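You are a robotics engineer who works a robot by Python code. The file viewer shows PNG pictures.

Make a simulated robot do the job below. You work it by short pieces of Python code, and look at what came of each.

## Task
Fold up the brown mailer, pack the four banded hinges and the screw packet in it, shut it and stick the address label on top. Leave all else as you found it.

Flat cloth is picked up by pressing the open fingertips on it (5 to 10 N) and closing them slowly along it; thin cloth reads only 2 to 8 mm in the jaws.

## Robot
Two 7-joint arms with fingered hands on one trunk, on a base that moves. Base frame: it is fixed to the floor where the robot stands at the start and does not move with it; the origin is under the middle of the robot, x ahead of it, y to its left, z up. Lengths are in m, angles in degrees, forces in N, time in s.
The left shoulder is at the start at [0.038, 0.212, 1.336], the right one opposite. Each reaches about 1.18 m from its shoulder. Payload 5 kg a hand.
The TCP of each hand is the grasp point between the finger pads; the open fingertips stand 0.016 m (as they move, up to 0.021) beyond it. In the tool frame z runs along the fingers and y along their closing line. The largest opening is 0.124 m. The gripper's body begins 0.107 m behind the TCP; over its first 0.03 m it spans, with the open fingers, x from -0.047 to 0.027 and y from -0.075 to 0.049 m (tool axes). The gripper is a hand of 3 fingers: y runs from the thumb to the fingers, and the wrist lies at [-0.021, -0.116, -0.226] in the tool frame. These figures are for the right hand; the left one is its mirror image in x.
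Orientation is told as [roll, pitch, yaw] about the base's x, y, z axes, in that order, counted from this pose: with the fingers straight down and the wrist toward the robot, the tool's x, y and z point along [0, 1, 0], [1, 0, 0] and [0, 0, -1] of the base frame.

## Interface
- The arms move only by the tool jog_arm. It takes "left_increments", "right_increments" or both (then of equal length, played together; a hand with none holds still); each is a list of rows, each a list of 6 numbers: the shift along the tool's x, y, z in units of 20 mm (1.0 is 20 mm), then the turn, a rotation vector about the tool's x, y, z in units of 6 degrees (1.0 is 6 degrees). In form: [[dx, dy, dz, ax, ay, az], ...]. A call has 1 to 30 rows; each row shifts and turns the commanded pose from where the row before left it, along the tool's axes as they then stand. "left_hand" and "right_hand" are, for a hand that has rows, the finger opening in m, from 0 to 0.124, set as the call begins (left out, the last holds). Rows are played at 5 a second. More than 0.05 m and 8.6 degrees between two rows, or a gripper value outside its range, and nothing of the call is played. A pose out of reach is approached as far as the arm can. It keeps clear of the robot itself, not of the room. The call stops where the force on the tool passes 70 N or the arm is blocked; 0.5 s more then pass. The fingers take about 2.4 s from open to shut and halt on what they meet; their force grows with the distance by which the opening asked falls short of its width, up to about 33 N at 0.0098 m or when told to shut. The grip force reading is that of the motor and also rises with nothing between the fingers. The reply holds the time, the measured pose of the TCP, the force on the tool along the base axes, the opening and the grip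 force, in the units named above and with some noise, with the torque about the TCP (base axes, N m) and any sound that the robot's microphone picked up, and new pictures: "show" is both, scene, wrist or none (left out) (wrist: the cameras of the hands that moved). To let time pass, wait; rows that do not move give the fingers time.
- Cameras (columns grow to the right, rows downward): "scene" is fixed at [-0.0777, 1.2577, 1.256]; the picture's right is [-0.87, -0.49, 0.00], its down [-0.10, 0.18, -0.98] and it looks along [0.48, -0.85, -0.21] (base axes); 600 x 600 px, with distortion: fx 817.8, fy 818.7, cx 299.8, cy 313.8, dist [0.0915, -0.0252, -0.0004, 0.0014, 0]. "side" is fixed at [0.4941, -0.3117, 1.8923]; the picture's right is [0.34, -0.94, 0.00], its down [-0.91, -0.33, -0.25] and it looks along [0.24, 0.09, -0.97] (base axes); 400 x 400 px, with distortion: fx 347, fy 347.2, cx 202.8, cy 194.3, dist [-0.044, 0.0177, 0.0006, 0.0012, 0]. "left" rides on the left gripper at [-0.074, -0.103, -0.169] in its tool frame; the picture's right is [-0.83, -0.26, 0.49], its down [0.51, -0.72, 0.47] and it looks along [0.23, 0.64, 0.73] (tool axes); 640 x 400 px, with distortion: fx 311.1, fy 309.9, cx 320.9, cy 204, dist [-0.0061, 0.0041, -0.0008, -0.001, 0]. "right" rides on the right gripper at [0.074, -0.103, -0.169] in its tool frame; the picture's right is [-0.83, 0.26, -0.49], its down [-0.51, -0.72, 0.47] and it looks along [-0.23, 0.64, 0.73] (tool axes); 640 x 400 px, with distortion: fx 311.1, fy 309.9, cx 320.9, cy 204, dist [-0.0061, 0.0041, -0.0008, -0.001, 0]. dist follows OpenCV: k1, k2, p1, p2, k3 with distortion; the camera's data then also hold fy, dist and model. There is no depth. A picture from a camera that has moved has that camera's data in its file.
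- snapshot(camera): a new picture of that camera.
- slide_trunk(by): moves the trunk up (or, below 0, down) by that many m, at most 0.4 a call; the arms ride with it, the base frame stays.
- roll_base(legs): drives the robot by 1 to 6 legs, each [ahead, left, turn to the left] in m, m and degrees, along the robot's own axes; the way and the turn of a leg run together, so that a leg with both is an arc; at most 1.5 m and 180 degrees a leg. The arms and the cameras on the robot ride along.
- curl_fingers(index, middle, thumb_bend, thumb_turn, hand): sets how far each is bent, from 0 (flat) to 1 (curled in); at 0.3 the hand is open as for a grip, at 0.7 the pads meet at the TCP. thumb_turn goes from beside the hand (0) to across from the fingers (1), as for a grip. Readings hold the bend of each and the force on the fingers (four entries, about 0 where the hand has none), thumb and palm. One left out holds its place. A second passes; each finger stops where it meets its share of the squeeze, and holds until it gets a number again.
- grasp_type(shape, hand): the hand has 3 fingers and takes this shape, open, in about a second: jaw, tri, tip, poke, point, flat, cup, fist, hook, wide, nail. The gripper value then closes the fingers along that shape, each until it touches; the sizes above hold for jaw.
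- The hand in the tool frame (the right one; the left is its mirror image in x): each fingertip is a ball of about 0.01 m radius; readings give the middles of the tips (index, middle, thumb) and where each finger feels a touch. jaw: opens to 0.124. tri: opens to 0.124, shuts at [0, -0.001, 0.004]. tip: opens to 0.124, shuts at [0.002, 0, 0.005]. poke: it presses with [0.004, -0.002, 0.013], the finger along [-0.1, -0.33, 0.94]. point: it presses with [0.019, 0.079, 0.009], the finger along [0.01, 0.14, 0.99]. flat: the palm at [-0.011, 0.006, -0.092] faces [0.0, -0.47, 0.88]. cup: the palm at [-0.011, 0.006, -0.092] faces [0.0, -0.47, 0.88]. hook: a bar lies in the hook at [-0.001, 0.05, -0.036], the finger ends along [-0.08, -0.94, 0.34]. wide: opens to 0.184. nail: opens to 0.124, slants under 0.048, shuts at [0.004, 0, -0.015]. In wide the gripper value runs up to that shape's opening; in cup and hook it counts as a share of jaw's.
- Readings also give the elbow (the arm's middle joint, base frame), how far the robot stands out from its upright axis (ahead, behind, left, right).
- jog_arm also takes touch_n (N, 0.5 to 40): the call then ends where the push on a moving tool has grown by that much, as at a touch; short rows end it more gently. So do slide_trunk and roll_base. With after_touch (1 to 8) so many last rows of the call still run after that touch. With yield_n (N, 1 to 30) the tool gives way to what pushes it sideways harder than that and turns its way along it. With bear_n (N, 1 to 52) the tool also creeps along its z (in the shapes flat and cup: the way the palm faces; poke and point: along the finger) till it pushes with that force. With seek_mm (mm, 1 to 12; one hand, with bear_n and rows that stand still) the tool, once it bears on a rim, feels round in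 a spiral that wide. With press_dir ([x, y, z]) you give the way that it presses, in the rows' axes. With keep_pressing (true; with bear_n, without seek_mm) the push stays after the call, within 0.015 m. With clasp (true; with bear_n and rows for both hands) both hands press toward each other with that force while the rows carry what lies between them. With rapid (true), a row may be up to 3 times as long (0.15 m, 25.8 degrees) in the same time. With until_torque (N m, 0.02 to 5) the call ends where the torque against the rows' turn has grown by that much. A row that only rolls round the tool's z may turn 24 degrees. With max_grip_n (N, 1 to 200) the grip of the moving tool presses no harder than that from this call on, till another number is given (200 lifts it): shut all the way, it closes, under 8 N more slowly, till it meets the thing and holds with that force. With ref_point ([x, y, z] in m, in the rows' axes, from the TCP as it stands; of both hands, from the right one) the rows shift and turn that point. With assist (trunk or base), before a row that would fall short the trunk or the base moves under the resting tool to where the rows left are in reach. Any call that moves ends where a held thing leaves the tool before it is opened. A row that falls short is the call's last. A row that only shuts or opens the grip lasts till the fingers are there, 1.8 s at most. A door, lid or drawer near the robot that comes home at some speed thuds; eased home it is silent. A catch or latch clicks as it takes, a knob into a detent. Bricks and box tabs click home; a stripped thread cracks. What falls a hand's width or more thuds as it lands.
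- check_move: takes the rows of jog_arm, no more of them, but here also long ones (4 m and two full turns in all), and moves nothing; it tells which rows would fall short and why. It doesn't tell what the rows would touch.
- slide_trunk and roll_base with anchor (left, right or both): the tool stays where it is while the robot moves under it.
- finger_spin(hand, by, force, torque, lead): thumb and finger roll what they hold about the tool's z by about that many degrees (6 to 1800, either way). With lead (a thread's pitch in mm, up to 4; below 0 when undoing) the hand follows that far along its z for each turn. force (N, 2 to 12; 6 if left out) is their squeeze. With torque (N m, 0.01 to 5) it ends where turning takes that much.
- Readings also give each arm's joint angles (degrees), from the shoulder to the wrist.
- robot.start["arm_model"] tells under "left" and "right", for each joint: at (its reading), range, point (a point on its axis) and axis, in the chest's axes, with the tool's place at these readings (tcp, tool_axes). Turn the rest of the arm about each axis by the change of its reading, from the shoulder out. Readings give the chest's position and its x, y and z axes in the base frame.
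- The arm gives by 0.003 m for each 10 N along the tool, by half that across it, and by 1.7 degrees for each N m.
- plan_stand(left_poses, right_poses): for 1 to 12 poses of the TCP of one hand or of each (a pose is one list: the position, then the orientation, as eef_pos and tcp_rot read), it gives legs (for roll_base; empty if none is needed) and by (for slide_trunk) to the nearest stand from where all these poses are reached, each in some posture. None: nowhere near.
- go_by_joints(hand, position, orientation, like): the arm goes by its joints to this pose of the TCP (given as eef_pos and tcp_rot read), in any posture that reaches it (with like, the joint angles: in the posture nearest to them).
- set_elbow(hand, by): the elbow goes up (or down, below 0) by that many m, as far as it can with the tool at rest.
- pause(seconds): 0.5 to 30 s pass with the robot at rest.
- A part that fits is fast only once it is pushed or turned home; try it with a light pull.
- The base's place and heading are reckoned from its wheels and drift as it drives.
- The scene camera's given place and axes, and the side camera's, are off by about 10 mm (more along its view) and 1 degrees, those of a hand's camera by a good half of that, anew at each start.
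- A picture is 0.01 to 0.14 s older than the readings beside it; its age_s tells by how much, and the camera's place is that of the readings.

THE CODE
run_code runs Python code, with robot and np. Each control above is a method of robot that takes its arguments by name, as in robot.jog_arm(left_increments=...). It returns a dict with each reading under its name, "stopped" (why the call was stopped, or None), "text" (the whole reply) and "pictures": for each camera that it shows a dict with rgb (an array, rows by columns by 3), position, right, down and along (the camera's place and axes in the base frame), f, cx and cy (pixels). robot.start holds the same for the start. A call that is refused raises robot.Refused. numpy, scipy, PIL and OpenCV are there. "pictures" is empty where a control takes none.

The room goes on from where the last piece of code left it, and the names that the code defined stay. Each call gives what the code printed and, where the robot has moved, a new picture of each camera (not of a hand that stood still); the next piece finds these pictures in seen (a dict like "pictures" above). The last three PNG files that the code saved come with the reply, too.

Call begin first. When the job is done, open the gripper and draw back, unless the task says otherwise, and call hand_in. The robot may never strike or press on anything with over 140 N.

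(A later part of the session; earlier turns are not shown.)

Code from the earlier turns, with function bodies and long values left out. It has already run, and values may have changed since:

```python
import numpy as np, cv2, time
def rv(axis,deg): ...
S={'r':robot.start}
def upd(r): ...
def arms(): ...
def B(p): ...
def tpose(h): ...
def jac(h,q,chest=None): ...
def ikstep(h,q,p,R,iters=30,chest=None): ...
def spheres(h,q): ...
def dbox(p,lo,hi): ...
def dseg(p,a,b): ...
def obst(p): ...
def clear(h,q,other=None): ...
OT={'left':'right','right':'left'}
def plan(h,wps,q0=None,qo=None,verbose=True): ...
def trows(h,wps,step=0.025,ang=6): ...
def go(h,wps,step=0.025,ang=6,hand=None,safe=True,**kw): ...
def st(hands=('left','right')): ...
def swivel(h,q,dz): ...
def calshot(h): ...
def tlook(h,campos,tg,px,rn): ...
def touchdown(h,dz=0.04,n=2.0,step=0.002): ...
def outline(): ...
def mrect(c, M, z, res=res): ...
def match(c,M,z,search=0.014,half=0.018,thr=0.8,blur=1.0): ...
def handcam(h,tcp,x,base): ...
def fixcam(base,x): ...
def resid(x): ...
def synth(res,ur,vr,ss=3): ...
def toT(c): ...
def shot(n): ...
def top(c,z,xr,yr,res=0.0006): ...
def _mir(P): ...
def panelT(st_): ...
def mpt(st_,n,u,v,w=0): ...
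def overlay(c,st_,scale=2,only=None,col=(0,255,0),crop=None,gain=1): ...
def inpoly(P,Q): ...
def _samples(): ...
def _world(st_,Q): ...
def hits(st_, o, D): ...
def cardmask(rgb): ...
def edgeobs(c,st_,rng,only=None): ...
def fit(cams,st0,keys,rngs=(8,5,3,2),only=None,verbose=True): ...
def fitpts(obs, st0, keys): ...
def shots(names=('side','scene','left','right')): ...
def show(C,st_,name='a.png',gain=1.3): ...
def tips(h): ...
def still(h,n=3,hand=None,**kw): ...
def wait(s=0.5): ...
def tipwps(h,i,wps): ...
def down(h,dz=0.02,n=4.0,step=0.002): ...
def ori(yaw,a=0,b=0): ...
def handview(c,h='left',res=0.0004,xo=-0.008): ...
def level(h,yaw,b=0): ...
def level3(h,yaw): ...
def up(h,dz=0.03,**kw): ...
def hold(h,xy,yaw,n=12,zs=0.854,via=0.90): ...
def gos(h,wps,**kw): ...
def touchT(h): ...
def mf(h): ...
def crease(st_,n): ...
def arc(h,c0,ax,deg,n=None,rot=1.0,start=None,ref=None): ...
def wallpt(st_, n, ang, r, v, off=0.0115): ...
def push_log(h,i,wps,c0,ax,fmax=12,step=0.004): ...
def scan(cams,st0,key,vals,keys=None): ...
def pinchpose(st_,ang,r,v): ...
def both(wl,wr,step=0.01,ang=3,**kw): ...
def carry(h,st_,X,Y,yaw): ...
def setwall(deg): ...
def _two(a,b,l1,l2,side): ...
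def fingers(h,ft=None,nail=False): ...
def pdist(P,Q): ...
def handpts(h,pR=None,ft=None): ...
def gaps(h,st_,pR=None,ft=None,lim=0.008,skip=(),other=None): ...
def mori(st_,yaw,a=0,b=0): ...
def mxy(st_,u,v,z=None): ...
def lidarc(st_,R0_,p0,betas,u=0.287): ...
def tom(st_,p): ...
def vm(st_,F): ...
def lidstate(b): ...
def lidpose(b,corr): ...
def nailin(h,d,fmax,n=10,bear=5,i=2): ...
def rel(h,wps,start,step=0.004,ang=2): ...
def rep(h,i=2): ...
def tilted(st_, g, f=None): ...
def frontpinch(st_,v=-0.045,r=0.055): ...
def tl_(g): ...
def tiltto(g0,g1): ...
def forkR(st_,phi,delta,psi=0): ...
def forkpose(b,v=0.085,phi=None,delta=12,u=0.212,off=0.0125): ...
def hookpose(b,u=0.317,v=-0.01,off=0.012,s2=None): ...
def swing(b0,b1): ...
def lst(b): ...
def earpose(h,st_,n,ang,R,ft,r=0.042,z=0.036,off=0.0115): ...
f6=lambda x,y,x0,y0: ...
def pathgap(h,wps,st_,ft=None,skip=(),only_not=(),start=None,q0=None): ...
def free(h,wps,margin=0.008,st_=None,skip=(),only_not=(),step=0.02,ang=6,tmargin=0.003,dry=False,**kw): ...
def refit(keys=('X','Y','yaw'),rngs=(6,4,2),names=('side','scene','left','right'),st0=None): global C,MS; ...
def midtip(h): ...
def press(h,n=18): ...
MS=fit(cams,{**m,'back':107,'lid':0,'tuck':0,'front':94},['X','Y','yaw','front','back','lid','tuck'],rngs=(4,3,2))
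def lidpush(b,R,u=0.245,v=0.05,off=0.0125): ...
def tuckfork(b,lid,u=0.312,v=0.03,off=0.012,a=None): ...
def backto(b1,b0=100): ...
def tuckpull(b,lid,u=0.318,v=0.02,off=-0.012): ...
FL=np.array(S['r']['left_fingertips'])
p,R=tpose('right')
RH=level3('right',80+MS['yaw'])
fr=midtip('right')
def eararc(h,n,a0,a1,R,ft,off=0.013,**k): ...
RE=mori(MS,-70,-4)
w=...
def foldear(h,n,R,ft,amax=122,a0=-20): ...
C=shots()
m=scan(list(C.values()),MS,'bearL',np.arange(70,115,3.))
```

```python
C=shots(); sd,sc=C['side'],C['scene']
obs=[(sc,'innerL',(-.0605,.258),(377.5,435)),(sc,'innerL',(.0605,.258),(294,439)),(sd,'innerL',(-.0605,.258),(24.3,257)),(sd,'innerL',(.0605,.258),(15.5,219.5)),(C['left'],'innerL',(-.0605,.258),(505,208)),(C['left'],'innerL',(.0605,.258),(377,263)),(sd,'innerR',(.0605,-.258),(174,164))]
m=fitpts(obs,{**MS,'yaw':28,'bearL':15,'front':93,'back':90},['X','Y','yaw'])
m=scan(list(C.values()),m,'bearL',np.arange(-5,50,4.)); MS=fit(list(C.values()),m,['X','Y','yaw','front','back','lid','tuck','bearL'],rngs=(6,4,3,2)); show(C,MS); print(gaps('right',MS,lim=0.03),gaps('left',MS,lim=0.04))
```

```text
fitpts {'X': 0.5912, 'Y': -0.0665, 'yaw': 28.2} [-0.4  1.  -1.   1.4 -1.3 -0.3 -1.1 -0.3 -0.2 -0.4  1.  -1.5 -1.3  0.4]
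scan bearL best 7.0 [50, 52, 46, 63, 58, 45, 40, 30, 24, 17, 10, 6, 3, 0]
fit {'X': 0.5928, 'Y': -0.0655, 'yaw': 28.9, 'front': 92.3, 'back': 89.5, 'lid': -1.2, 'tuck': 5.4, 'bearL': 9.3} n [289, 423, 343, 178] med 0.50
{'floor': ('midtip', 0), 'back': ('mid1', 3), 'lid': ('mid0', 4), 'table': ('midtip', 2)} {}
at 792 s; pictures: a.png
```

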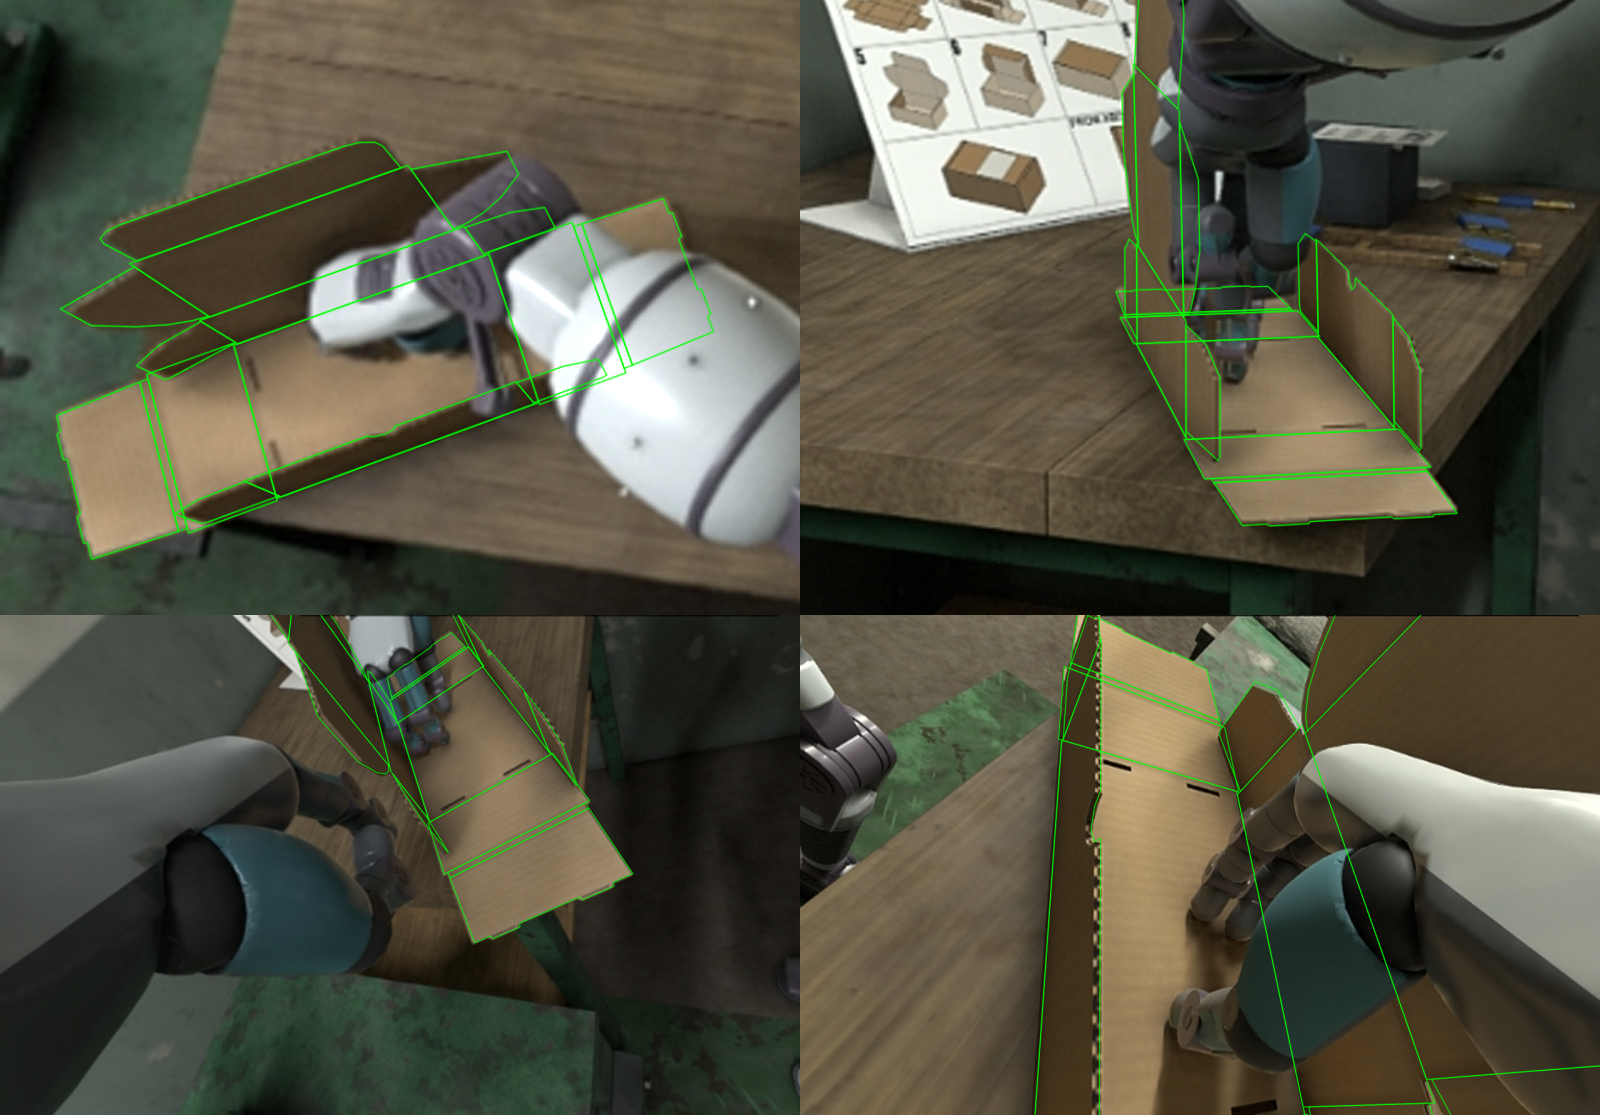

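```python
MS['tuck']=1
t=tips('left')[0]; free('left',tipwps('left',0,[(t+[0.03,0.06,0.08],mori(MS,-85,-4))]))
p,R=tpose('right'); du=rv([0,0,1],MS['yaw'])@np.array([1.,0,0])
go('right',[(p+[0,0,0.015],R),(p+[0,0,0.03]-du*0.025,R)],step=0.006)
p,R=frontpinch(MS,v=-0.085,r=0.057)
w=[(mxy(MS,-0.02,-0.06,0.11),mori(MS,65,0)),(mxy(MS,-0.06,-0.085,0.115),mori(MS,30,0)),(p+[0,0,0.05],R),(p,R)]
free('right',w,dry=True)
```

```text
gaps card (0.0182, 'thb1', 'front', 0) hand (0.2724, 'mid0', 'idxtip', 0) room (0.0312, 'midtip', 'table', 0)
plan right: err 0.0000 room 0.071 ('upper', 'rack') other 0.350 ('palm', 'palm') jmarg 4(j4) q=[59, 68, -70, 137, 37, -60, 46] elbow=[ 0.3  -0.64  1.19]
at 796 s; pictures: scene, right, left, side
```

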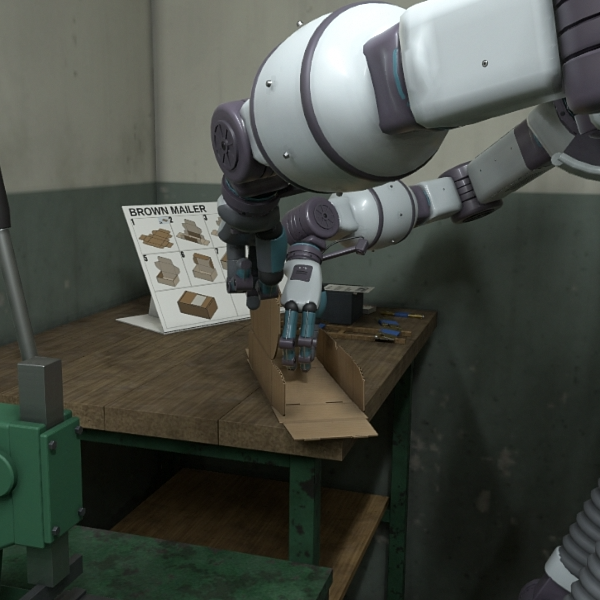

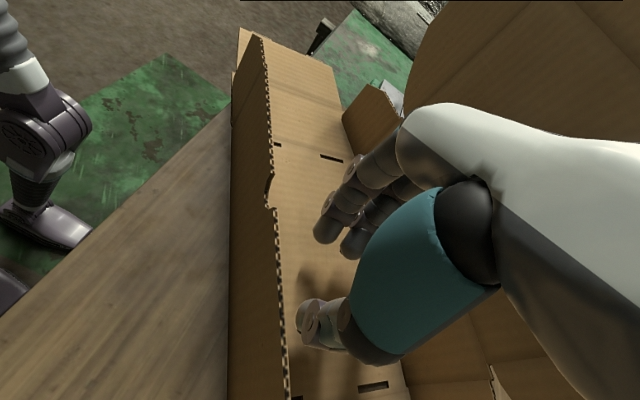

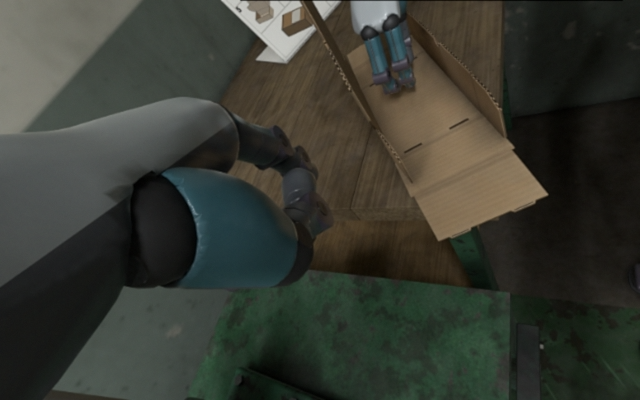

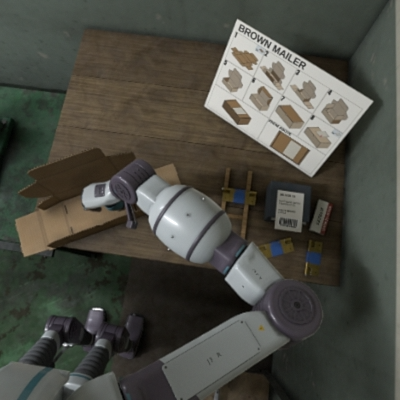

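```python
refit(('X','Y','yaw','front','back')); p,R=frontpinch(MS,v=-0.085,r=0.057); w[2:]=[(p+[0,0,0.05],R),(p,R)]
free('right',w); still('right',6,0.0,max_grip_n=18); st(('right',))
def slide(h,X,Y,yaw,step=0.006):
    tgt={**MS,'X':X,'Y':Y,'yaw':yaw}
    for s in np.linspace(0,1,5)[1:]:
        s2={**MS,**{k:MS[k]+(tgt[k]-MS[k])*s for k in ('X','Y','yaw')}}; g=gaps(OT[h],s2,lim=0.012); assert not g,g
    r=go(h,[carry(h,MS,X,Y,yaw)],step=step,ang=1.5); wait()
    C=shots(); cams=list(C.values()); m=scan(cams,tgt,'yaw',yaw+np.arange(-6,6.1,1.5)); refit(('X','Y','yaw','front','back'),(10,6,4,2),st0=m)
slide('right',0.67,-0.08,7); show(C,MS)
```

```text
fit {'X': 0.5927, 'Y': -0.0669, 'yaw': 28.9, 'front': 92.8, 'back': 90.6} n [309, 390, 415, 202] med 0.62
t=804.5 stop=None
  R p=[ 0.5783 -0.1726  0.9112] rpy=[ 0.   3.  28.9] F=[-0.   0.   0.2] w=0.0000 g=18.1 ff=[9.1, 7.4, 0.0, 0.1, 16.5, 0.1] el=[ 0.3  -0.64  1.19] q=[58, 67, -69, 137, 38, -60, 45]
  extra: {'right_touch': [[0.0083, 0.0003, 0.004], [-0.0154, 0.0001, 0.0047], [-0.0006, -0.0028, 0.0029]]}
scan yaw best 5.5 [189, 357, 500, 520, 402, 231, 127, 49, 0]
fit {'X': 0.671, 'Y': -0.0817, 'yaw': 5.1, 'front': 94.8, 'back': 90.6} n [353, 442, 368, 191] med 0.43
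at 808 s; pictures: scene, right, side, a.png
```

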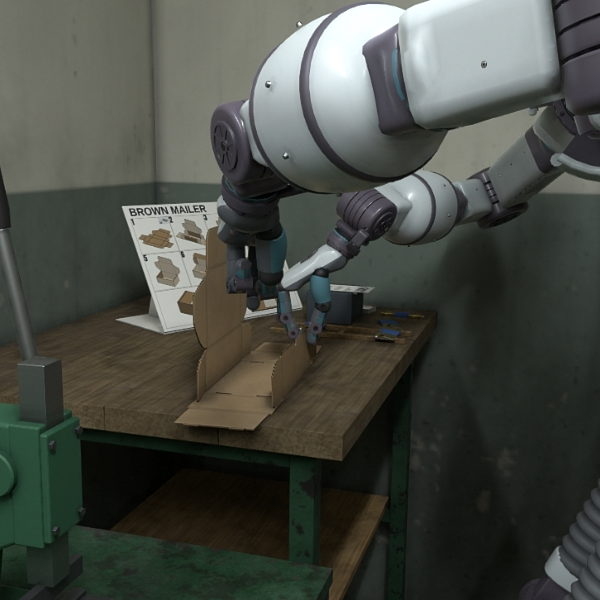

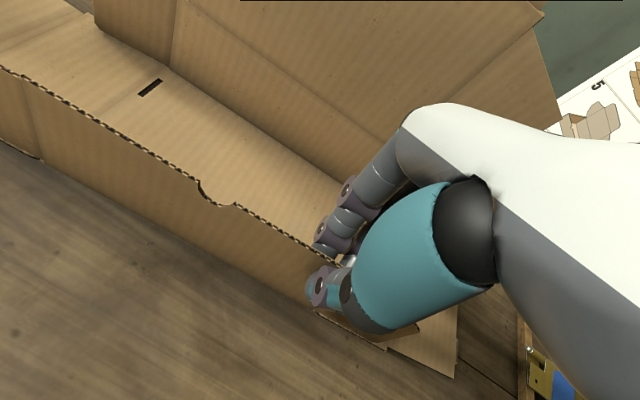

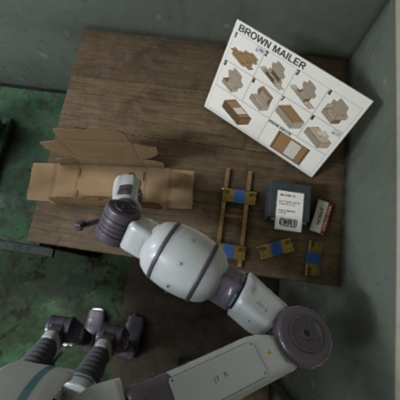

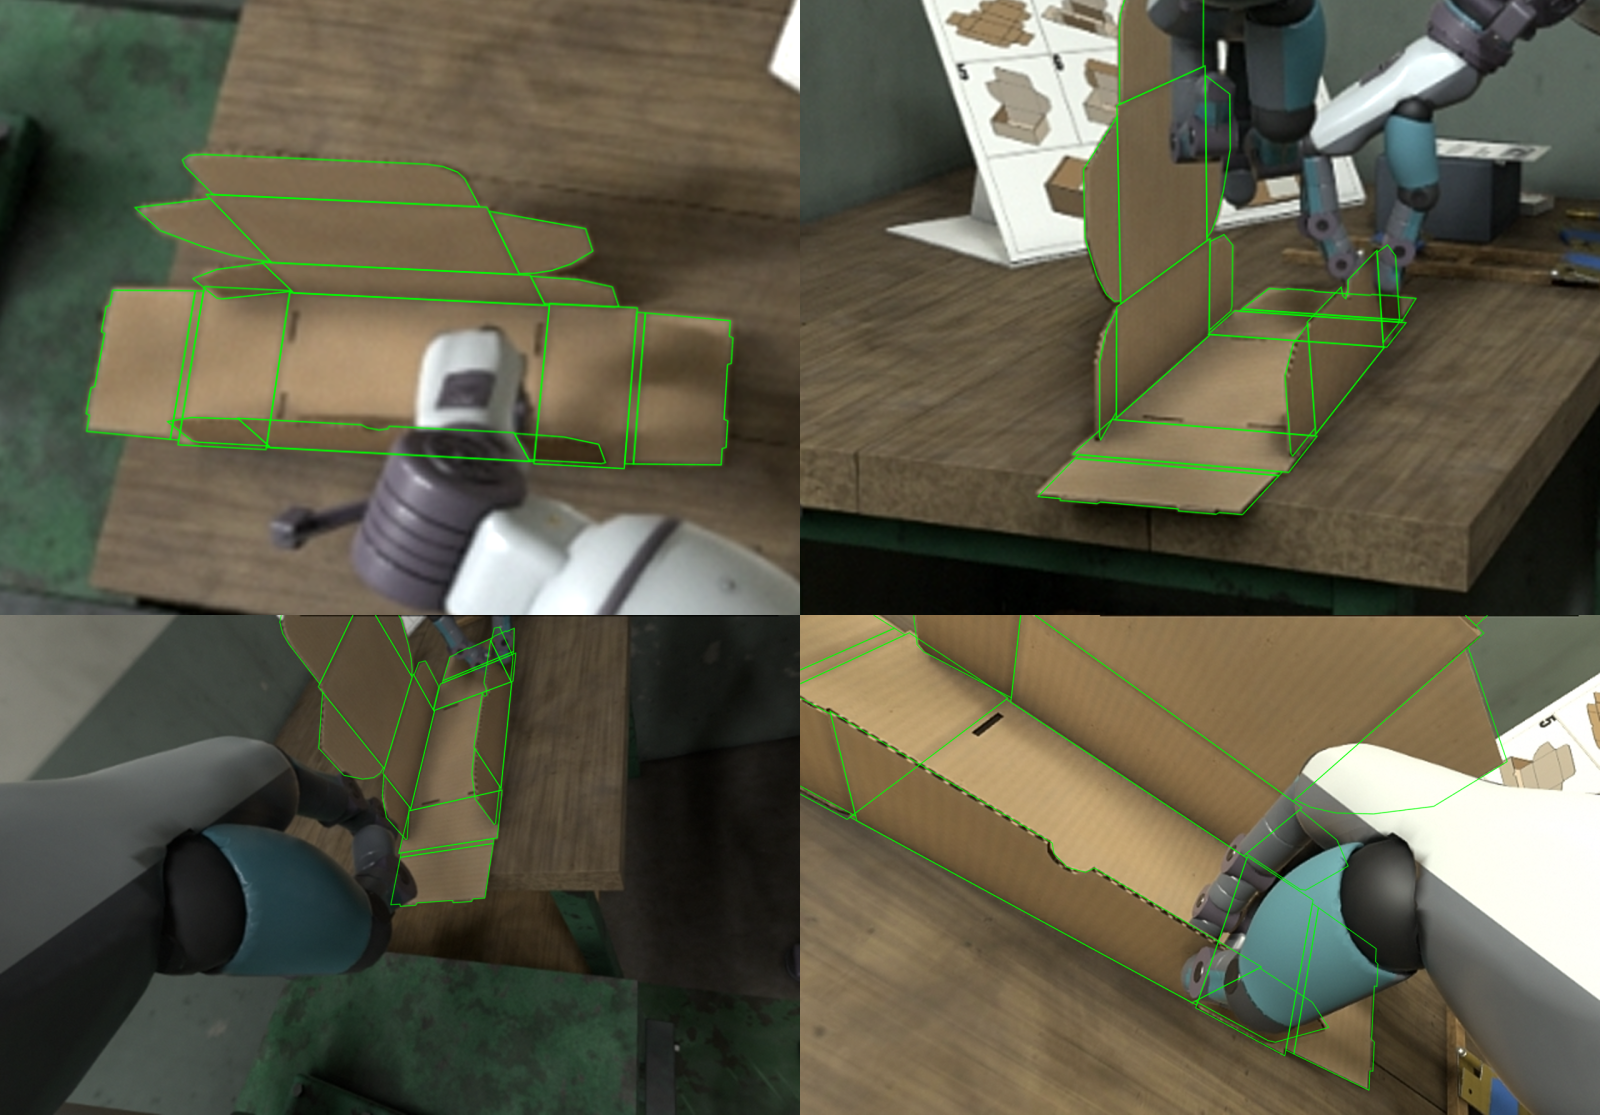

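View /workdir

```text
279M	/workdir
4.0K	/workdir/lib1.py
4.0K	/workdir/lib2.py
4.0K	/workdir/lib3.py
8.0K	/workdir/lib4.py
4.0K	/workdir/lib5.py
8.0K	/workdir/lib6.py
4.0K	/workdir/lib7.py
4.0K	/workdir/lib8.py
4.0K	/workdir/pics
278M	/workdir/runs
278M	/workdir/runs/start0
4.0K	/workdir/xc.npz
```

View /workdir/lib1.py

```text
     1	
     2	import numpy as np, cv2, time
     3	from PIL import Image
     4	from scipy.spatial.transform import Rotation as Rot, Slerp
     5	np.set_printoptions(precision=4,suppress=True,linewidth=160)
     6	R0=np.array([[0,1,0],[1,0,0],[0,0,-1.]]).T
     7	def rpy2R(r): return Rot.from_euler('xyz',r,degrees=True).as_matrix()@R0
     8	def R2rpy(R): return Rot.from_matrix(R@R0.T).as_euler('xyz',degrees=True)
     9	def rv(axis,deg):
    10	    a=np.array(axis,float); return Rot.from_rotvec(a/np.linalg.norm(a)*np.radians(deg)).as_matrix()
    11	def unit(v):
    12	    v=np.array(v,float); return v/np.linalg.norm(v)
    13	def save(img,name,scale=1,crop=None):
    14	    if crop is not None:
    15	        x0,y0,x1,y1=crop; img=img[max(y0,0):y1,max(x0,0):x1]
    16	    if scale!=1: img=cv2.resize(img,None,fx=scale,fy=scale,interpolation=cv2.INTER_CUBIC)
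    17	    Image.fromarray(np.ascontiguousarray(img)).save(name)
    18	def camK(c): return np.array([[c['f'],0,c['cx']],[0,c.get('fy',c['f']),c['cy']],[0,0,1.]])
    19	def camR(c):
    20	    M=np.array([c['right'],c['down'],c['along']],float); u,s,vt=np.linalg.svd(M); return u@vt
    21	def proj(c,X):
    22	    X=np.array(X,float).reshape(-1,3)
    23	    Y=(X-np.array(c['position']))@camR(c).T
    24	    x=Y[:,0]/Y[:,2]; y=Y[:,1]/Y[:,2]; k1,k2,p1,p2,k3=c['dist']
    25	    r2=x*x+y*y; f=1+k1*r2+k2*r2*r2+k3*r2**3
    26	    xd=x*f+2*p1*x*y+p2*(r2+2*x*x); yd=y*f+p1*(r2+2*y*y)+2*p2*x*y
    27	    return np.stack([xd*c['f']+c['cx'],yd*c['fy']+c['cy']],1)
    28	def ray(c,uv):
    29	    p=cv2.undistortPoints(np.array(uv,float).reshape(-1,1,2),camK(c),np.array(c['dist'],float)).reshape(-1,2)
    30	    d=np.c_[p,np.ones(len(p))]@camR(c)
    31	    return d/np.linalg.norm(d,axis=1,keepdims=True)
    32	def onz(c,uv,z):
    33	    d=ray(c,uv); o=np.array(c['position']); t=(z-o[2])/d[:,2]; return o+d*t[:,None]
    34	def tri(obs):
    35	    A=np.zeros((3,3)); b=np.zeros(3)
    36	    for c,uv in obs:
    37	        d=ray(c,uv)[0]; M=np.eye(3)-np.outer(d,d); A+=M; b+=M@np.array(c['position'])
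    38	    X=np.linalg.solve(A,b)
    39	    return X,[np.round(proj(c,X)[0]-np.array(uv),1) for c,uv in obs]
    40	
```

View /workdir/lib2.py

```text
     1	
     2	S={'r':robot.start}
     3	def upd(r):
     4	    S['r']={**S['r'],**r}; S['last']=r; return r
     5	def pose(h):
     6	    r=S['r']; return np.array(r[h+'_eef_pos'],float), rpy2R(r[h+'_tcp_rot'])
     7	def brief(r=None,hands=('left','right')):
     8	    r=S['r']
     9	    s='t=%.1f stop=%s'%(r['t'],r.get('stopped'))
    10	    for h in hands:
    11	        s+='\n  %s p=%s rpy=%s F=%s T=%s w=%.4f g=%.1f ff=%s'%(h[0].upper(),r[h+'_eef_pos'],r[h+'_tcp_rot'],r[h+'_force'],r[h+'_wrist_torque'],r[h+'_grip_width'],r[h+'_grip_force'],r[h+'_finger forces'])
    12	    known=set(robot.start.keys())
    13	    ex={k:v for k,v in S.get('last',{}).items() if k not in known}
    14	    if ex: s+='\n  extra: '+str(ex)
    15	    print(s)
    16	def rows_between(p0,Ra,p1,Rb,n):
    17	    rows=[]; w=Rot.from_matrix(Ra.T@Rb).as_rotvec(); R=Ra.copy(); dp=(np.array(p1)-p0)/n
    18	    for i in range(n):
    19	        rows.append(list(R.T@dp/0.02)+list(np.degrees(w/n)/6)); R=R@Rot.from_rotvec(w/n).as_matrix()
    20	    return rows
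    21	def nsteps(p0,Ra,p1,Rb,step,ang):
    22	    a=np.degrees(np.linalg.norm(Rot.from_matrix(Ra.T@Rb).as_rotvec()))
    23	    return max(1,int(np.ceil(np.linalg.norm(np.array(p1)-p0)/step-1e-6)),int(np.ceil(a/ang-1e-6)))
    24	def path_rows(h,wps,step=0.025,ang=6,start=None):
    25	    p,R=start if start is not None else pose(h); rows=[]
    26	    for q,Q in wps:
    27	        q=p if q is None else np.array(q,float); Q=R if Q is None else Q
    28	        rows+=rows_between(p,R,q,Q,nsteps(p,R,q,Q,step,ang)); p,R=q,Q
    29	    return [[float(x) for x in r] for r in rows]
    30	def jog(h,rows,hand=None,**kw):
    31	    r=None
    32	    for i in range(0,len(rows),30):
    33	        a={h+'_increments':rows[i:i+30]}
    34	        if hand is not None and i==0: a[h+'_hand']=hand
    35	        r=upd(robot.jog_arm(**a,**kw))
    36	        if r['stopped']: break
    37	    return r
    38	def move(h,p=None,R=None,step=0.025,ang=6,hand=None,**kw):
    39	    return jog(h,path_rows(h,[(p,R)],step,ang),hand,**kw)
    40	def check(h,wps,step=0.05,ang=8):
    41	    rows=path_rows(h,wps,step,ang)
    42	    if len(rows)>30: rows=path_rows(h,wps,step*3,ang*3)
    43	    return robot.check_move(**{h+'_increments':rows})['text']
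    44	def snap(c): return robot.snapshot(camera=c)['pictures'][c]
    45	AM=robot.start['arm_model']
    46	def fk(h,q,chest=None):
    47	    m=AM[h]; R=np.eye(3); t=np.zeros(3); pts=[]; axs=[]
    48	    for i in range(7):
    49	        a=np.array(m['axis'][i]); p=np.array(m['point'][i])
    50	        pts.append(R@p+t); axs.append(R@a)
    51	        Ri=rv(a,q[i]-m['at'][i]); ti=p-Ri@p
    52	        t=R@ti+t; R=R@Ri
    53	    tcp=R@np.array(m['tcp'])+t; T=R@np.array(m['tool_axes']).T
    54	    cp,cA=chest if chest is not None else (np.array(S['r']['chest position']),np.array(S['r']['chest axes']).T)
    55	    return cA@tcp+cp, cA@T, np.array(pts)@cA.T+cp, np.array(axs)@cA.T
    56	
```

View /workdir/lib3.py

```text
     1	
     2	def _camtool(h):
     3	    c=robot.start['pictures'][h]; p=np.array(robot.start[h+'_eef_pos']); R=rpy2R(robot.start[h+'_tcp_rot'])
     4	    return R.T@(np.array(c['position'])-p), camR(c)@R
     5	CT={h:_camtool(h) for h in ('left','right')}
     6	def lookpose(h,campos,target,px,Rn):
     7	    c=robot.start['pictures'][h]; t,M=CT[h]
     8	    d=unit([(px[0]-c['cx'])/c['f'],(px[1]-c['cy'])/c['fy'],1])@M
     9	    a=Rn@d; b=unit(np.array(target)-np.array(campos)); ax=np.cross(a,b)
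    10	    R=rv(ax,np.degrees(np.arctan2(np.linalg.norm(ax),a@b)))@Rn
    11	    return np.array(campos)-R@t,R
    12	
```

View /workdir/lib4.py

```text
     1	
     2	TH=12.2; RT=rv([0,0,1],TH); ZT=0.852
     3	def B(p): return RT@np.array(p,float)
     4	def tpose(h):
     5	    p,R=pose(h); return RT.T@p, RT.T@R
     6	def jac(h,q,chest=None):
     7	    t,T,pts,ax=fk(h,q,chest)
     8	    return np.r_[np.cross(ax,t-pts).T,ax.T],t,T,pts
     9	def ikstep(h,q,p,R,iters=30,chest=None):
    10	    q=np.array(q,float); rg=np.array(AM[h]['range'])
    11	    for _ in range(iters):
    12	        J,t,T,pts=jac(h,q,chest)
    13	        e=np.r_[p-t,Rot.from_matrix(R@T.T).as_rotvec()]
    14	        if np.linalg.norm(e)<2e-4: break
    15	        free=np.ones(7,bool)
    16	        for k in range(3):
    17	            Jf=J*free; dq=np.degrees(Jf.T@np.linalg.solve(Jf@Jf.T+1e-5*np.eye(6),e))
    18	            bad=((q+dq<rg[:,0])|(q+dq>rg[:,1]))&free
    19	            if not bad.any(): break
    20	            free&=~bad
    21	        m=np.abs(dq).max(); q=np.clip(q+dq*min(1,8/max(m,1e-9)),rg[:,0],rg[:,1])
    22	    return q,np.linalg.norm(e)
    23	def spheres(h,q):
    24	    t,T,pts,ax=fk(h,q); m=1 if h=='right' else -1
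    25	    out=[]
    26	    for s in np.linspace(0.2,1,6): out.append(('upper',pts[1]+(pts[3]-pts[1])*s,0.065))
    27	    out.append(('elbow',pts[3],0.08))
    28	    for s,r in [(0.2,0.06),(0.4,0.06),(0.55,0.09),(0.7,0.085),(0.85,0.055)]: out.append(('fore',pts[3]+(pts[5]-pts[3])*s,r))
    29	    out.append(('wrist',pts[5],0.06))
    30	    for v,r in [([-0.021,-0.116,-0.226],0.04),([-0.015,-0.07,-0.18],0.035),([-0.01,-0.03,-0.14],0.037),([-0.008,0.015,-0.11],0.035)]:
    31	        out.append(('palm',t+T@(np.array(v)*[m,1,1]),r))
    32	    out.append(('cam',t+T@np.array([0.074*m,-0.103,-0.175]),0.022))
    33	    return [(n,RT.T@p,r) for n,p,r in out]
    34	def dbox(p,lo,hi):
    35	    lo=np.array(lo);hi=np.array(hi); d=np.maximum(lo-p,p-hi)
    36	    return np.linalg.norm(np.maximum(d,0))+min(d.max(),0)
    37	def dseg(p,a,b):
    38	    a=np.array(a);b=np.array(b); s=np.clip((p-a)@(b-a)/((b-a)@(b-a)),0,1); return np.linalg.norm(p-a-s*(b-a))
    39	SHC=RT.T@np.array([1.054,-0.343,0.966]); SHU=RT.T@unit([-0.278,-0.96,0]); SHV=RT.T@unit([0.451,-0.131,0.882]); SHN=np.cross(SHU,SHV)
    40	def obst(p):
    41	    q=p-SHC
    42	    return {'table':dbox(p,[0.465,-0.83,0.76],[1.26,0.15,0.853]),'wall':p[1]+0.815,'rack':dbox(p,[-1,-0.83,0],[0.045,-0.34,2.2]),
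    43	     'press':dbox(p,[0.66,0.44,0.6],[0.95,0.62,1.06]),'lever':dseg(p,[0.745,0.46,0.89],[0.80,0.47,1.35])-0.04,
    44	     'sheet':dbox(np.array([q@SHU,q@SHV,q@SHN]),[-0.22,-0.155,-0.02],[0.22,0.155,0.005]),'parts':dbox(p,[0.475,-0.80,0.8],[0.80,-0.425,0.882]),'disp':dbox(p,[0.60,-0.72,0.8],[0.76,-0.58,0.94])}
    45	def clear(h,q,other=None):
    46	    sp=spheres(h,q); best=(9,'','')
    47	    for n,p,r in sp:
    48	        for k,d in obst(p).items():
    49	            if d-r<best[0]: best=(d-r,n,k)
    50	    b2=(9,'','')
    51	    if other is not None:
    52	        for n,p,r in sp:
    53	            for n2,p2,r2 in other:
    54	                d=np.linalg.norm(p-p2)-r-r2
    55	                if d<b2[0]: b2=(d,n,n2)
    56	    return best,b2
    57	OT={'left':'right','right':'left'}
    58	def plan(h,wps,q0=None,qo=None,verbose=True):
    59	    q=np.array(S['r'][h+'_joint angles'] if q0 is None else q0,float)
    60	    oth=spheres(OT[h],S['r'][OT[h]+'_joint angles'] if qo is None else qo)
    61	    t,T,_,_=fk(h,q); rg=np.array(AM[h]['range']); worst=(9,); w2=(9,); emax=0; marg=(999,0)
    62	    for p,R in wps:
    63	        p=t if p is None else B(p); R=T if R is None else RT@R
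    64	        n=nsteps(t,T,p,R,0.04,10); w=Rot.from_matrix(T.T@R).as_rotvec()
    65	        for i in range(1,n+1):
    66	            q,e=ikstep(h,q,t+(p-t)*i/n,T@Rot.from_rotvec(w*i/n).as_matrix()); emax=max(emax,e)
    67	            a,b=clear(h,q,oth); worst=min(worst,a); w2=min(w2,b)
    68	            mm=np.minimum(q-rg[:,0],rg[:,1]-q); marg=min(marg,(mm.min(),int(mm.argmin())+1))
    69	        t,T=p,R
    70	    el=RT.T@fk(h,q)[2][3]
    71	    if verbose: print('plan %s: err %.4f room %.3f %s other %.3f %s jmarg %.0f(j%d) q=%s elbow=%s'%(h,emax,worst[0],worst[1:],w2[0],w2[1:],marg[0],marg[1],np.round(q).astype(int).tolist(),np.round(el,2)))
    72	    return dict(q=q,err=emax,room=worst[0],other=w2[0],marg=marg[0],elbow=el)
    73	def trows(h,wps,step=0.025,ang=6):
    74	    return path_rows(h,[(None if p is None else B(p),None if R is None else RT@R) for p,R in wps],step,ang)
    75	def go(h,wps,step=0.025,ang=6,hand=None,safe=True,**kw):
    76	    if safe:
    77	        pl=plan(h,wps,verbose=False)
    78	        if pl['err']>0.004 or pl['room']<0.012 or pl['other']<0.0:
    79	            plan(h,wps); raise RuntimeError('unsafe plan')
    80	    r=jog(h,trows(h,wps,step,ang),hand,**kw)
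    81	    for k in r:
    82	        if 'leant' in k or 'short' in k or 'sound' in k or 'heard' in k: print('!!',k,r[k])
    83	    if r['stopped']: print('STOP',r['stopped'])
    84	    return r
    85	def st(hands=('left','right')):
    86	    r=S['r']; s='t=%.1f stop=%s'%(r['t'],r.get('stopped'))
    87	    for h in hands:
    88	        p,R=tpose(h); F=S['last'].get(h+'_mean force',r[h+'_force'])
    89	        s+='\n  %s p=%s rpy=%s F=%s w=%.4f g=%.1f ff=%s el=%s q=%s'%(h[0].upper(),np.round(p,4),np.round(R2rpy(R),1),np.round(RT.T@np.array(F),1),r[h+'_grip_width'],r[h+'_grip_force'],r[h+'_finger forces'],np.round(RT.T@np.array(r[h+'_elbow']),2),np.round(r[h+'_joint angles']).astype(int).tolist())
    90	    known=set(robot.start.keys())
    91	    ex={k:v for k,v in S.get('last',{}).items() if k not in known and 'joints allow' not in k and 'mean force' not in k and k!='stops so far'}
    92	    if ex: s+='\n  extra: '+str(ex)
    93	    print(s)
    94	
```

View /workdir/lib5.py

```text
     1	
     2	# mailer model: panel -> (parent, hinge point (u,v), outward direction (u,v), outline in flat coordinates)
     3	def _mir(P): return [(a,-b) for a,b in P]
     4	PAN={'floor':(None,None,None,[(-.0658,-.1085),(-.0658,.1085),(.0658,.1085),(.0658,-.1085)]),
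     5	 'front':('floor',(-.0658,0),(-1,0),[(-.0658,-.105),(-.0658,.105),(-.1386,.105),(-.1386,.0105),(-.132,.008),(-.128,0),(-.132,-.008),(-.1386,-.0105),(-.1386,-.105)]),
     6	 'back':('floor',(.0658,0),(1,0),[(.0658,-.105),(.0658,.105),(.1394,.105),(.1394,-.105)]),
     7	 'lid':('back',(.1394,0),(1,0),[(.1394,-.097),(.1394,.097),(.2674,.097),(.2674,-.097)]),
     8	 'tuck':('lid',(.2674,0),(1,0),[(.2674,-.092),(.2674,.092),(.314,.092),(.324,.0895),(.3315,.082),(.334,.072),(.334,-.072),(.3315,-.082),(.324,-.0895),(.314,-.092)])}
     9	for n,s in (('L',1),('R',-1)):
    10	    m=(lambda P:P) if s==1 else _mir
    11	    ear=[(.070,.105),(.070,.163),(.073,.1666),(.121,.1666),(.1345,.142),(.137,.105)]
    12	    PAN['fear'+n]=('front',(0,s*.105),(0,s),m([(-a,b) for a,b in ear]))
    13	    PAN['bear'+n]=('back',(0,s*.105),(0,s),m(ear))
    14	    PAN['side'+n]=('floor',(0,s*.1085),(0,s),m([(-.0676,.1085),(-.0676,.181),(.0676,.181),(.0676,.1085)]))
    15	    PAN['strip'+n]=('side'+n,(0,s*.181),(0,s),m([(-.0637,.181),(-.0635,.188),(.0635,.188),(.0637,.181)]))
    16	    PAN['inner'+n]=('strip'+n,(0,s*.188),(0,s),m([(-.0635,.188),(-.0605,.258),(-.047,.258),(-.046,.261),(-.024,.261),(-.023,.258),(.023,.258),(.024,.261),(.046,.261),(.047,.258),(.0605,.258),(.0635,.188)]))
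    17	    PAN['dust'+n]=('lid',(0,s*.097),(0,s),m([(.1415,.097),(.144,.109),(.152,.124),(.168,.141),(.196,.1605),(.238,.1605),(.2605,.097)]))
    18	def panelT(st_):
    19	    Rm=rv([0,0,1],st_['yaw']); 
    20	    if st_.get('pitch') or st_.get('roll'): Rm=Rm@rv([0,1,0],st_.get('pitch',0))@rv([1,0,0],st_.get('roll',0))
    21	    T={'floor':(Rm,np.array([st_['X'],st_['Y'],st_.get('Z',0.8540)]))}
    22	    for n,(par,hp,d,P) in PAN.items():
    23	        if par is None: continue
    24	        ax=np.cross([d[0],d[1],0],[0,0,1]); Rl=rv(ax,st_.get(n,0)); hp3=np.array([hp[0],hp[1],0.])
    25	        Rp,tp=T[par]; T[n]=(Rp@Rl, Rp@(hp3-Rl@hp3)+tp)
    26	    return T
    27	def mpt(st_,n,u,v,w=0):
    28	    R,t=panelT(st_)[n]; return R@np.array([u,v,w])+t
    29	def overlay(c,st_,scale=2,only=None,col=(0,255,0),crop=None,gain=1):
    30	    im=cv2.resize(c['rgb'],None,fx=scale,fy=scale,interpolation=cv2.INTER_CUBIC)
    31	    if gain!=1: im=np.clip(im.astype(float)*gain,0,255).astype(np.uint8)
    32	    T=panelT(st_); A=camR(c)
    33	    for n,(par,hp,d,P) in PAN.items():
    34	        if only is not None and n not in only: continue
    35	        X=np.c_[np.array(P),np.zeros(len(P))]@T[n][0].T+T[n][1]
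    36	        for a,b in zip(X,np.roll(X,-1,0)):
    37	            s=np.linspace(0,1,8)[:,None]; Y=a+(b-a)*s; Yc=(Y-c['position'])@A.T
    38	            ok=(Yc[:,2]>0.03)&(np.abs(Yc[:,0]/Yc[:,2])<1.3)&(np.abs(Yc[:,1]/Yc[:,2])<1.0)
    39	            if ok.sum()<2: continue
    40	            uv=(proj(c,Y[ok])+0.5)*scale-0.5
    41	            cv2.polylines(im,[np.round(uv*16).astype(np.int32)],False,col,1,cv2.LINE_AA,4)
    42	    if crop is not None: im=im[crop[1]*scale:crop[3]*scale,crop[0]*scale:crop[2]*scale]
    43	    return im
    44	
```

View /workdir/lib6.py

```text
     1	
     2	from scipy.optimize import least_squares
     3	from scipy.ndimage import map_coordinates
     4	_BL=np.array([0.984,-0.335,0.852]); _TL=np.array([1.114,-0.405,1.1145]); _BR=np.array([0.789,-0.706,0.852])
     5	SHC=(_TL+_BR)/2; SHU=unit(_BR-_BL); SHV=unit(_TL-_BL); SHN=np.cross(SHU,SHV)
     6	def inpoly(P,Q):
     7	    P=np.array(P); x,y=Q[:,0],Q[:,1]; ins=np.zeros(len(Q),bool)
     8	    for (x1,y1),(x2,y2) in zip(P,np.roll(P,-1,0)):
     9	        if y1!=y2: ins^=((y1>y)!=(y2>y))&(x<(x2-x1)*(y-y1)/(y2-y1)+x1)
    10	    return ins
    11	def _samples():
    12	    out=[]
    13	    for n,(par,hp,d,P) in PAN.items():
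    14	        P=np.array(P); area=np.sum(P[:,0]*np.roll(P[:,1],-1)-np.roll(P[:,0],-1)*P[:,1])
    15	        for a,b in zip(P,np.roll(P,-1,0)):
    16	            L=np.linalg.norm(b-a)
    17	            if L<0.009: continue
    18	            t=(b-a)/L; nrm=np.array([t[1],-t[0]])*np.sign(area); k=max(1,int(L/0.008))
    19	            for s in (np.arange(k)+0.5)/k: out.append((n,a+(b-a)*s,t,nrm))
    20	    return out
    21	SAMP=_samples(); SN=np.array([s[0] for s in SAMP]); SP=np.array([np.r_[s[1],0] for s in SAMP]); STt=np.array([np.r_[s[2],0] for s in SAMP]); SNn=np.array([np.r_[s[3],0] for s in SAMP])
    22	def _world(st_,Q):
    23	    T=panelT(st_); X=np.zeros_like(Q)
    24	    for n,(R,t) in T.items(): m=SN==n; X[m]=Q[m]@R.T+t
    25	    return X
    26	def hits(st_,o,D):
    27	    # nearest panel hit along rays o+s*D ; returns s and panel index
    28	    T=panelT(st_); best=np.full(len(D),np.inf); who=np.full(len(D),-1)
    29	    for i,(n,(R,t)) in enumerate(T.items()):
    30	        ol=R.T@(o-t); Dl=D@R
    31	        with np.errstate(all='ignore'): s=-ol[2]/Dl[:,2]
    32	        Q=ol[:2]+Dl[:,:2]*s[:,None]; ok=(s>0)&(s<best)&inpoly(PAN[n][3],np.nan_to_num(Q))
    33	        best[ok]=s[ok]; who[ok]=i
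    34	    return best,who
    35	def cardmask(rgb):
    36	    f=cv2.GaussianBlur(rgb.astype(np.float32),(0,0),0.8)+1; r,g,b=f[...,0],f[...,1],f[...,2]
    37	    return (r>g*1.08)&(g>b*1.08)&(r>b*1.25)
    38	def edgeobs(c,st_,rng,only=None):
    39	    X=_world(st_,SP); o=np.array(c['position']); A=camR(c); Yc=(X-o)@A.T
    40	    ok=(Yc[:,2]>0.03)&(np.abs(Yc[:,0]/Yc[:,2])<1.1)&(np.abs(Yc[:,1]/Yc[:,2])<0.7)
    41	    s,_=hits(st_,o,X-o); ok&=(1-s)*np.linalg.norm(X-o,axis=1)<0.004
    42	    uv=proj(c,X); tt=proj(c,_world(st_,SP+STt*0.001))-uv; tt/=np.linalg.norm(tt,axis=1,keepdims=True)+1e-9
    43	    nn=np.c_[tt[:,1],-tt[:,0]]; sg=np.sign(np.sum(nn*(proj(c,_world(st_,SP+SNn*0.001))-uv),1)); nn*=sg[:,None]
    44	    H,W=c['rgb'].shape[:2]; ok&=(uv[:,0]>rng+3)&(uv[:,0]<W-rng-3)&(uv[:,1]>rng+3)&(uv[:,1]<H-rng-3)
    45	    if only is not None: ok&=np.isin(SN,only)
    46	    idx=np.where(ok)[0]
    47	    if len(idx)==0: return idx,uv[idx],nn[idx],np.zeros(0)
    48	    d_out=ray(c,uv[idx]+nn[idx]*2.5); d_in=ray(c,uv[idx]-nn[idx]*2.5)
    49	    s1,w1=hits(st_,o,d_out); s2,w2=hits(st_,o,d_in); T=list(panelT(st_).values()); Ns=np.array([R[:,2] for R,t in T])
    50	    cop=(w1>=0)&(w2>=0)&(np.abs(np.sum(Ns[w1]*Ns[w2],1))>0.9)&(np.abs(s1-s2)<0.012)
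    51	    keep=~cop&(w2>=0); idx=idx[keep]; sil=(w1<0)[keep]
    52	    if '_g' not in c: c['_g']=np.log(cv2.GaussianBlur(c['rgb'].astype(np.float32)[...,0],(0,0),0.7)+8); c['_m']=cardmask(c['rgb']).astype(np.float32)
    53	    ss=np.arange(-rng-1,rng+1.01,0.5); P=uv[idx,None,:]+nn[idx,None,:]*ss[None,:,None]
    54	    prof=sum(map_coordinates(c['_g'],[(P+tt[idx,None,:]*k)[...,1],(P+tt[idx,None,:]*k)[...,0]],order=1,mode='nearest') for k in (-1.5,0,1.5))/3
    55	    g=np.abs(prof[:,4:]-prof[:,:-4]); s0=ss[2:-2]
    56	    Pm=P[:,2:-2]-nn[idx,None,:]*2.5; mk=map_coordinates(c['_m'],[Pm[...,1],Pm[...,0]],order=1,mode='nearest')
    57	    sc_=g*mk*np.exp(-0.5*(s0/(rng*0.9))**2); j=sc_.argmax(1); ar=np.arange(len(idx)); w=(g*mk)[ar,j]
    58	    j=np.clip(j,1,len(s0)-2); den=g[ar,j-1]-2*g[ar,j]+g[ar,j+1]; off=np.clip(0.5*(g[ar,j-1]-g[ar,j+1])/np.where(den<-1e-6,den,-1e9),-1,1)*0.5
    59	    good=w>0.07
    60	    return idx[good],(uv[idx]+nn[idx]*(s0[j]+off)[:,None])[good],nn[idx][good],np.minimum(w[good]/0.25,1)
    61	def fit(cams,st0,keys,rngs=(8,5,3,2),only=None,verbose=True):
    62	    st_=dict(st0); sc_=np.array([0.001 if k in 'XYZ' else 1.0 for k in keys])
    63	    for rng in rngs:
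    64	        ob=[edgeobs(c,st_,rng*(0.5 if c['rgb'].shape[1]==400 and rng>3 else 1),only) for c in cams]; x0=np.array([st_.get(k,0.854 if k=='Z' else 0) for k in keys],float)
    65	        def f(z):
    66	            s2={**st_,**dict(zip(keys,x0+z*sc_))}; X=_world(s2,SP)
    67	            return np.concatenate([np.sum((proj(c,X[i])-uv)*nn,1)*w for c,(i,uv,nn,w) in zip(cams,ob) if len(i)]+[z*0.05])
    68	        so=least_squares(f,np.zeros(len(keys)),loss='cauchy',f_scale=max(0.7,rng/4),max_nfev=15)
    69	        st_.update({k:float(v) for k,v in zip(keys,x0+so.x*sc_)})
    70	    if verbose: print('fit',{k:round(st_[k],4 if k in 'XYZ' else 1) for k in keys},'n',[len(o[0]) for o in ob],'med %.2f'%np.median(np.abs(so.fun)))
    71	    return st_
    72	def fitpts(obs,st0,keys):
    73	    # obs: (camera, panel, (u,v), pixel)
    74	    sc_=np.array([0.001 if k in 'XYZ' else 1.0 for k in keys]); x0=np.array([st0.get(k,0.854 if k=='Z' else 0) for k in keys],float)
    75	    def f(z):
    76	        s2={**st0,**dict(zip(keys,x0+z*sc_))}
    77	        return np.concatenate([proj(c,mpt(s2,n,*uv))[0]-np.array(px) for c,n,uv,px in obs]+[z*0.01])
    78	    so=least_squares(f,np.zeros(len(keys))); s2={**st0,**{k:float(v) for k,v in zip(keys,x0+so.x*sc_)}}
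    79	    print('fitpts',{k:round(s2[k],4 if k in 'XYZ' else 1) for k in keys},np.round(so.fun[:-len(keys)],1)); return s2
    80	def shots(names=('side','scene','left','right')):
    81	    return {n:shot(n) for n in names}
    82	def show(C,st_,name='a.png',gain=1.3):
    83	    ims=[]
    84	    ctr=np.array([st_['X']+0.04,st_['Y'],0.90])
    85	    def crop(c,half,scale):
    86	        u,v=proj(c,ctr)[0]; H,W=c['rgb'].shape[:2]; u=int(np.clip(u,half[0],W-half[0])); v=int(np.clip(v,half[1],H-half[1]))
    87	        return overlay(c,st_,scale,crop=(u-half[0],v-half[1],u+half[0],v+half[1]),gain=gain)
    88	    a=cv2.resize(crop(C['side'],(104,80),4),(800,615),interpolation=cv2.INTER_AREA); b=cv2.resize(crop(C['scene'],(156,120),3),(800,615),interpolation=cv2.INTER_AREA)
    89	    rows=[np.hstack([a,b])]
    90	    if 'left' in C: rows.append(np.hstack([cv2.resize(overlay(C[n],st_,2),(800,500),interpolation=cv2.INTER_AREA) for n in ('left','right')]))
    91	    save(np.vstack(rows),name)
    92	def tips(h):
    93	    p,R=tpose(h); return np.array(S['r'][h+'_fingertips'])@R.T+p
    94	def still(h,n=3,hand=None,**kw): return jog(h,[[0]*6]*n,hand,**kw)
    95	def wait(s=0.5): return upd(robot.pause(seconds=s))
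    96	def tipwps(h,i,wps):
    97	    off=np.array(S['r'][h+'_fingertips'][i]) if isinstance(i,int) else np.array(i)
    98	    return [(np.array(p)-R@off,R) for p,R in wps]
    99	
```

```python
C=shots(); show(C,MS); st(); print(MS)
```

```text
t=808.5 stop=None
  L p=[0.5429 0.2994 1.0444] rpy=[  0.1  -3.7 -56.1] F=[ 0.  -0.4 -0.2] w=0.0000 g=0.0 ff=[0.1, 0.0, 0.1, 0.0, 0.0, 0.1] el=[0.15 0.7  1.34] q=[85, 94, -81, 137, 94, -41, -18]
  R p=[ 0.6178 -0.1701  0.9117] rpy=[0.4 3.1 7.2] F=[-0.3 -0.  -0.1] w=0.0000 g=18.1 ff=[9.8, 6.9, 0.1, 0.0, 16.8, 0.0] el=[ 0.33 -0.61  1.15] q=[58, 61, -66, 135, 31, -75, 65]
  extra: {'right_touch': [[0.0077, -0.0002, 0.0038], [-0.0153, -0.0012, 0.0054], [-0.0002, -0.0029, 0.003]]}
{'X': 0.6709754377705481, 'Y': -0.08170095301414705, 'yaw': 5.119458368048775, 'front': 94.7891472292301, 'fearL': 0, 'fearR': 0, 'back': 90.60540250130143, 'lid': -1.1726418156858704, 'tuck': 1, 'bearR': 0, 'bearL': 9.314933908845628}
at 808 s; pictures: a.png
```

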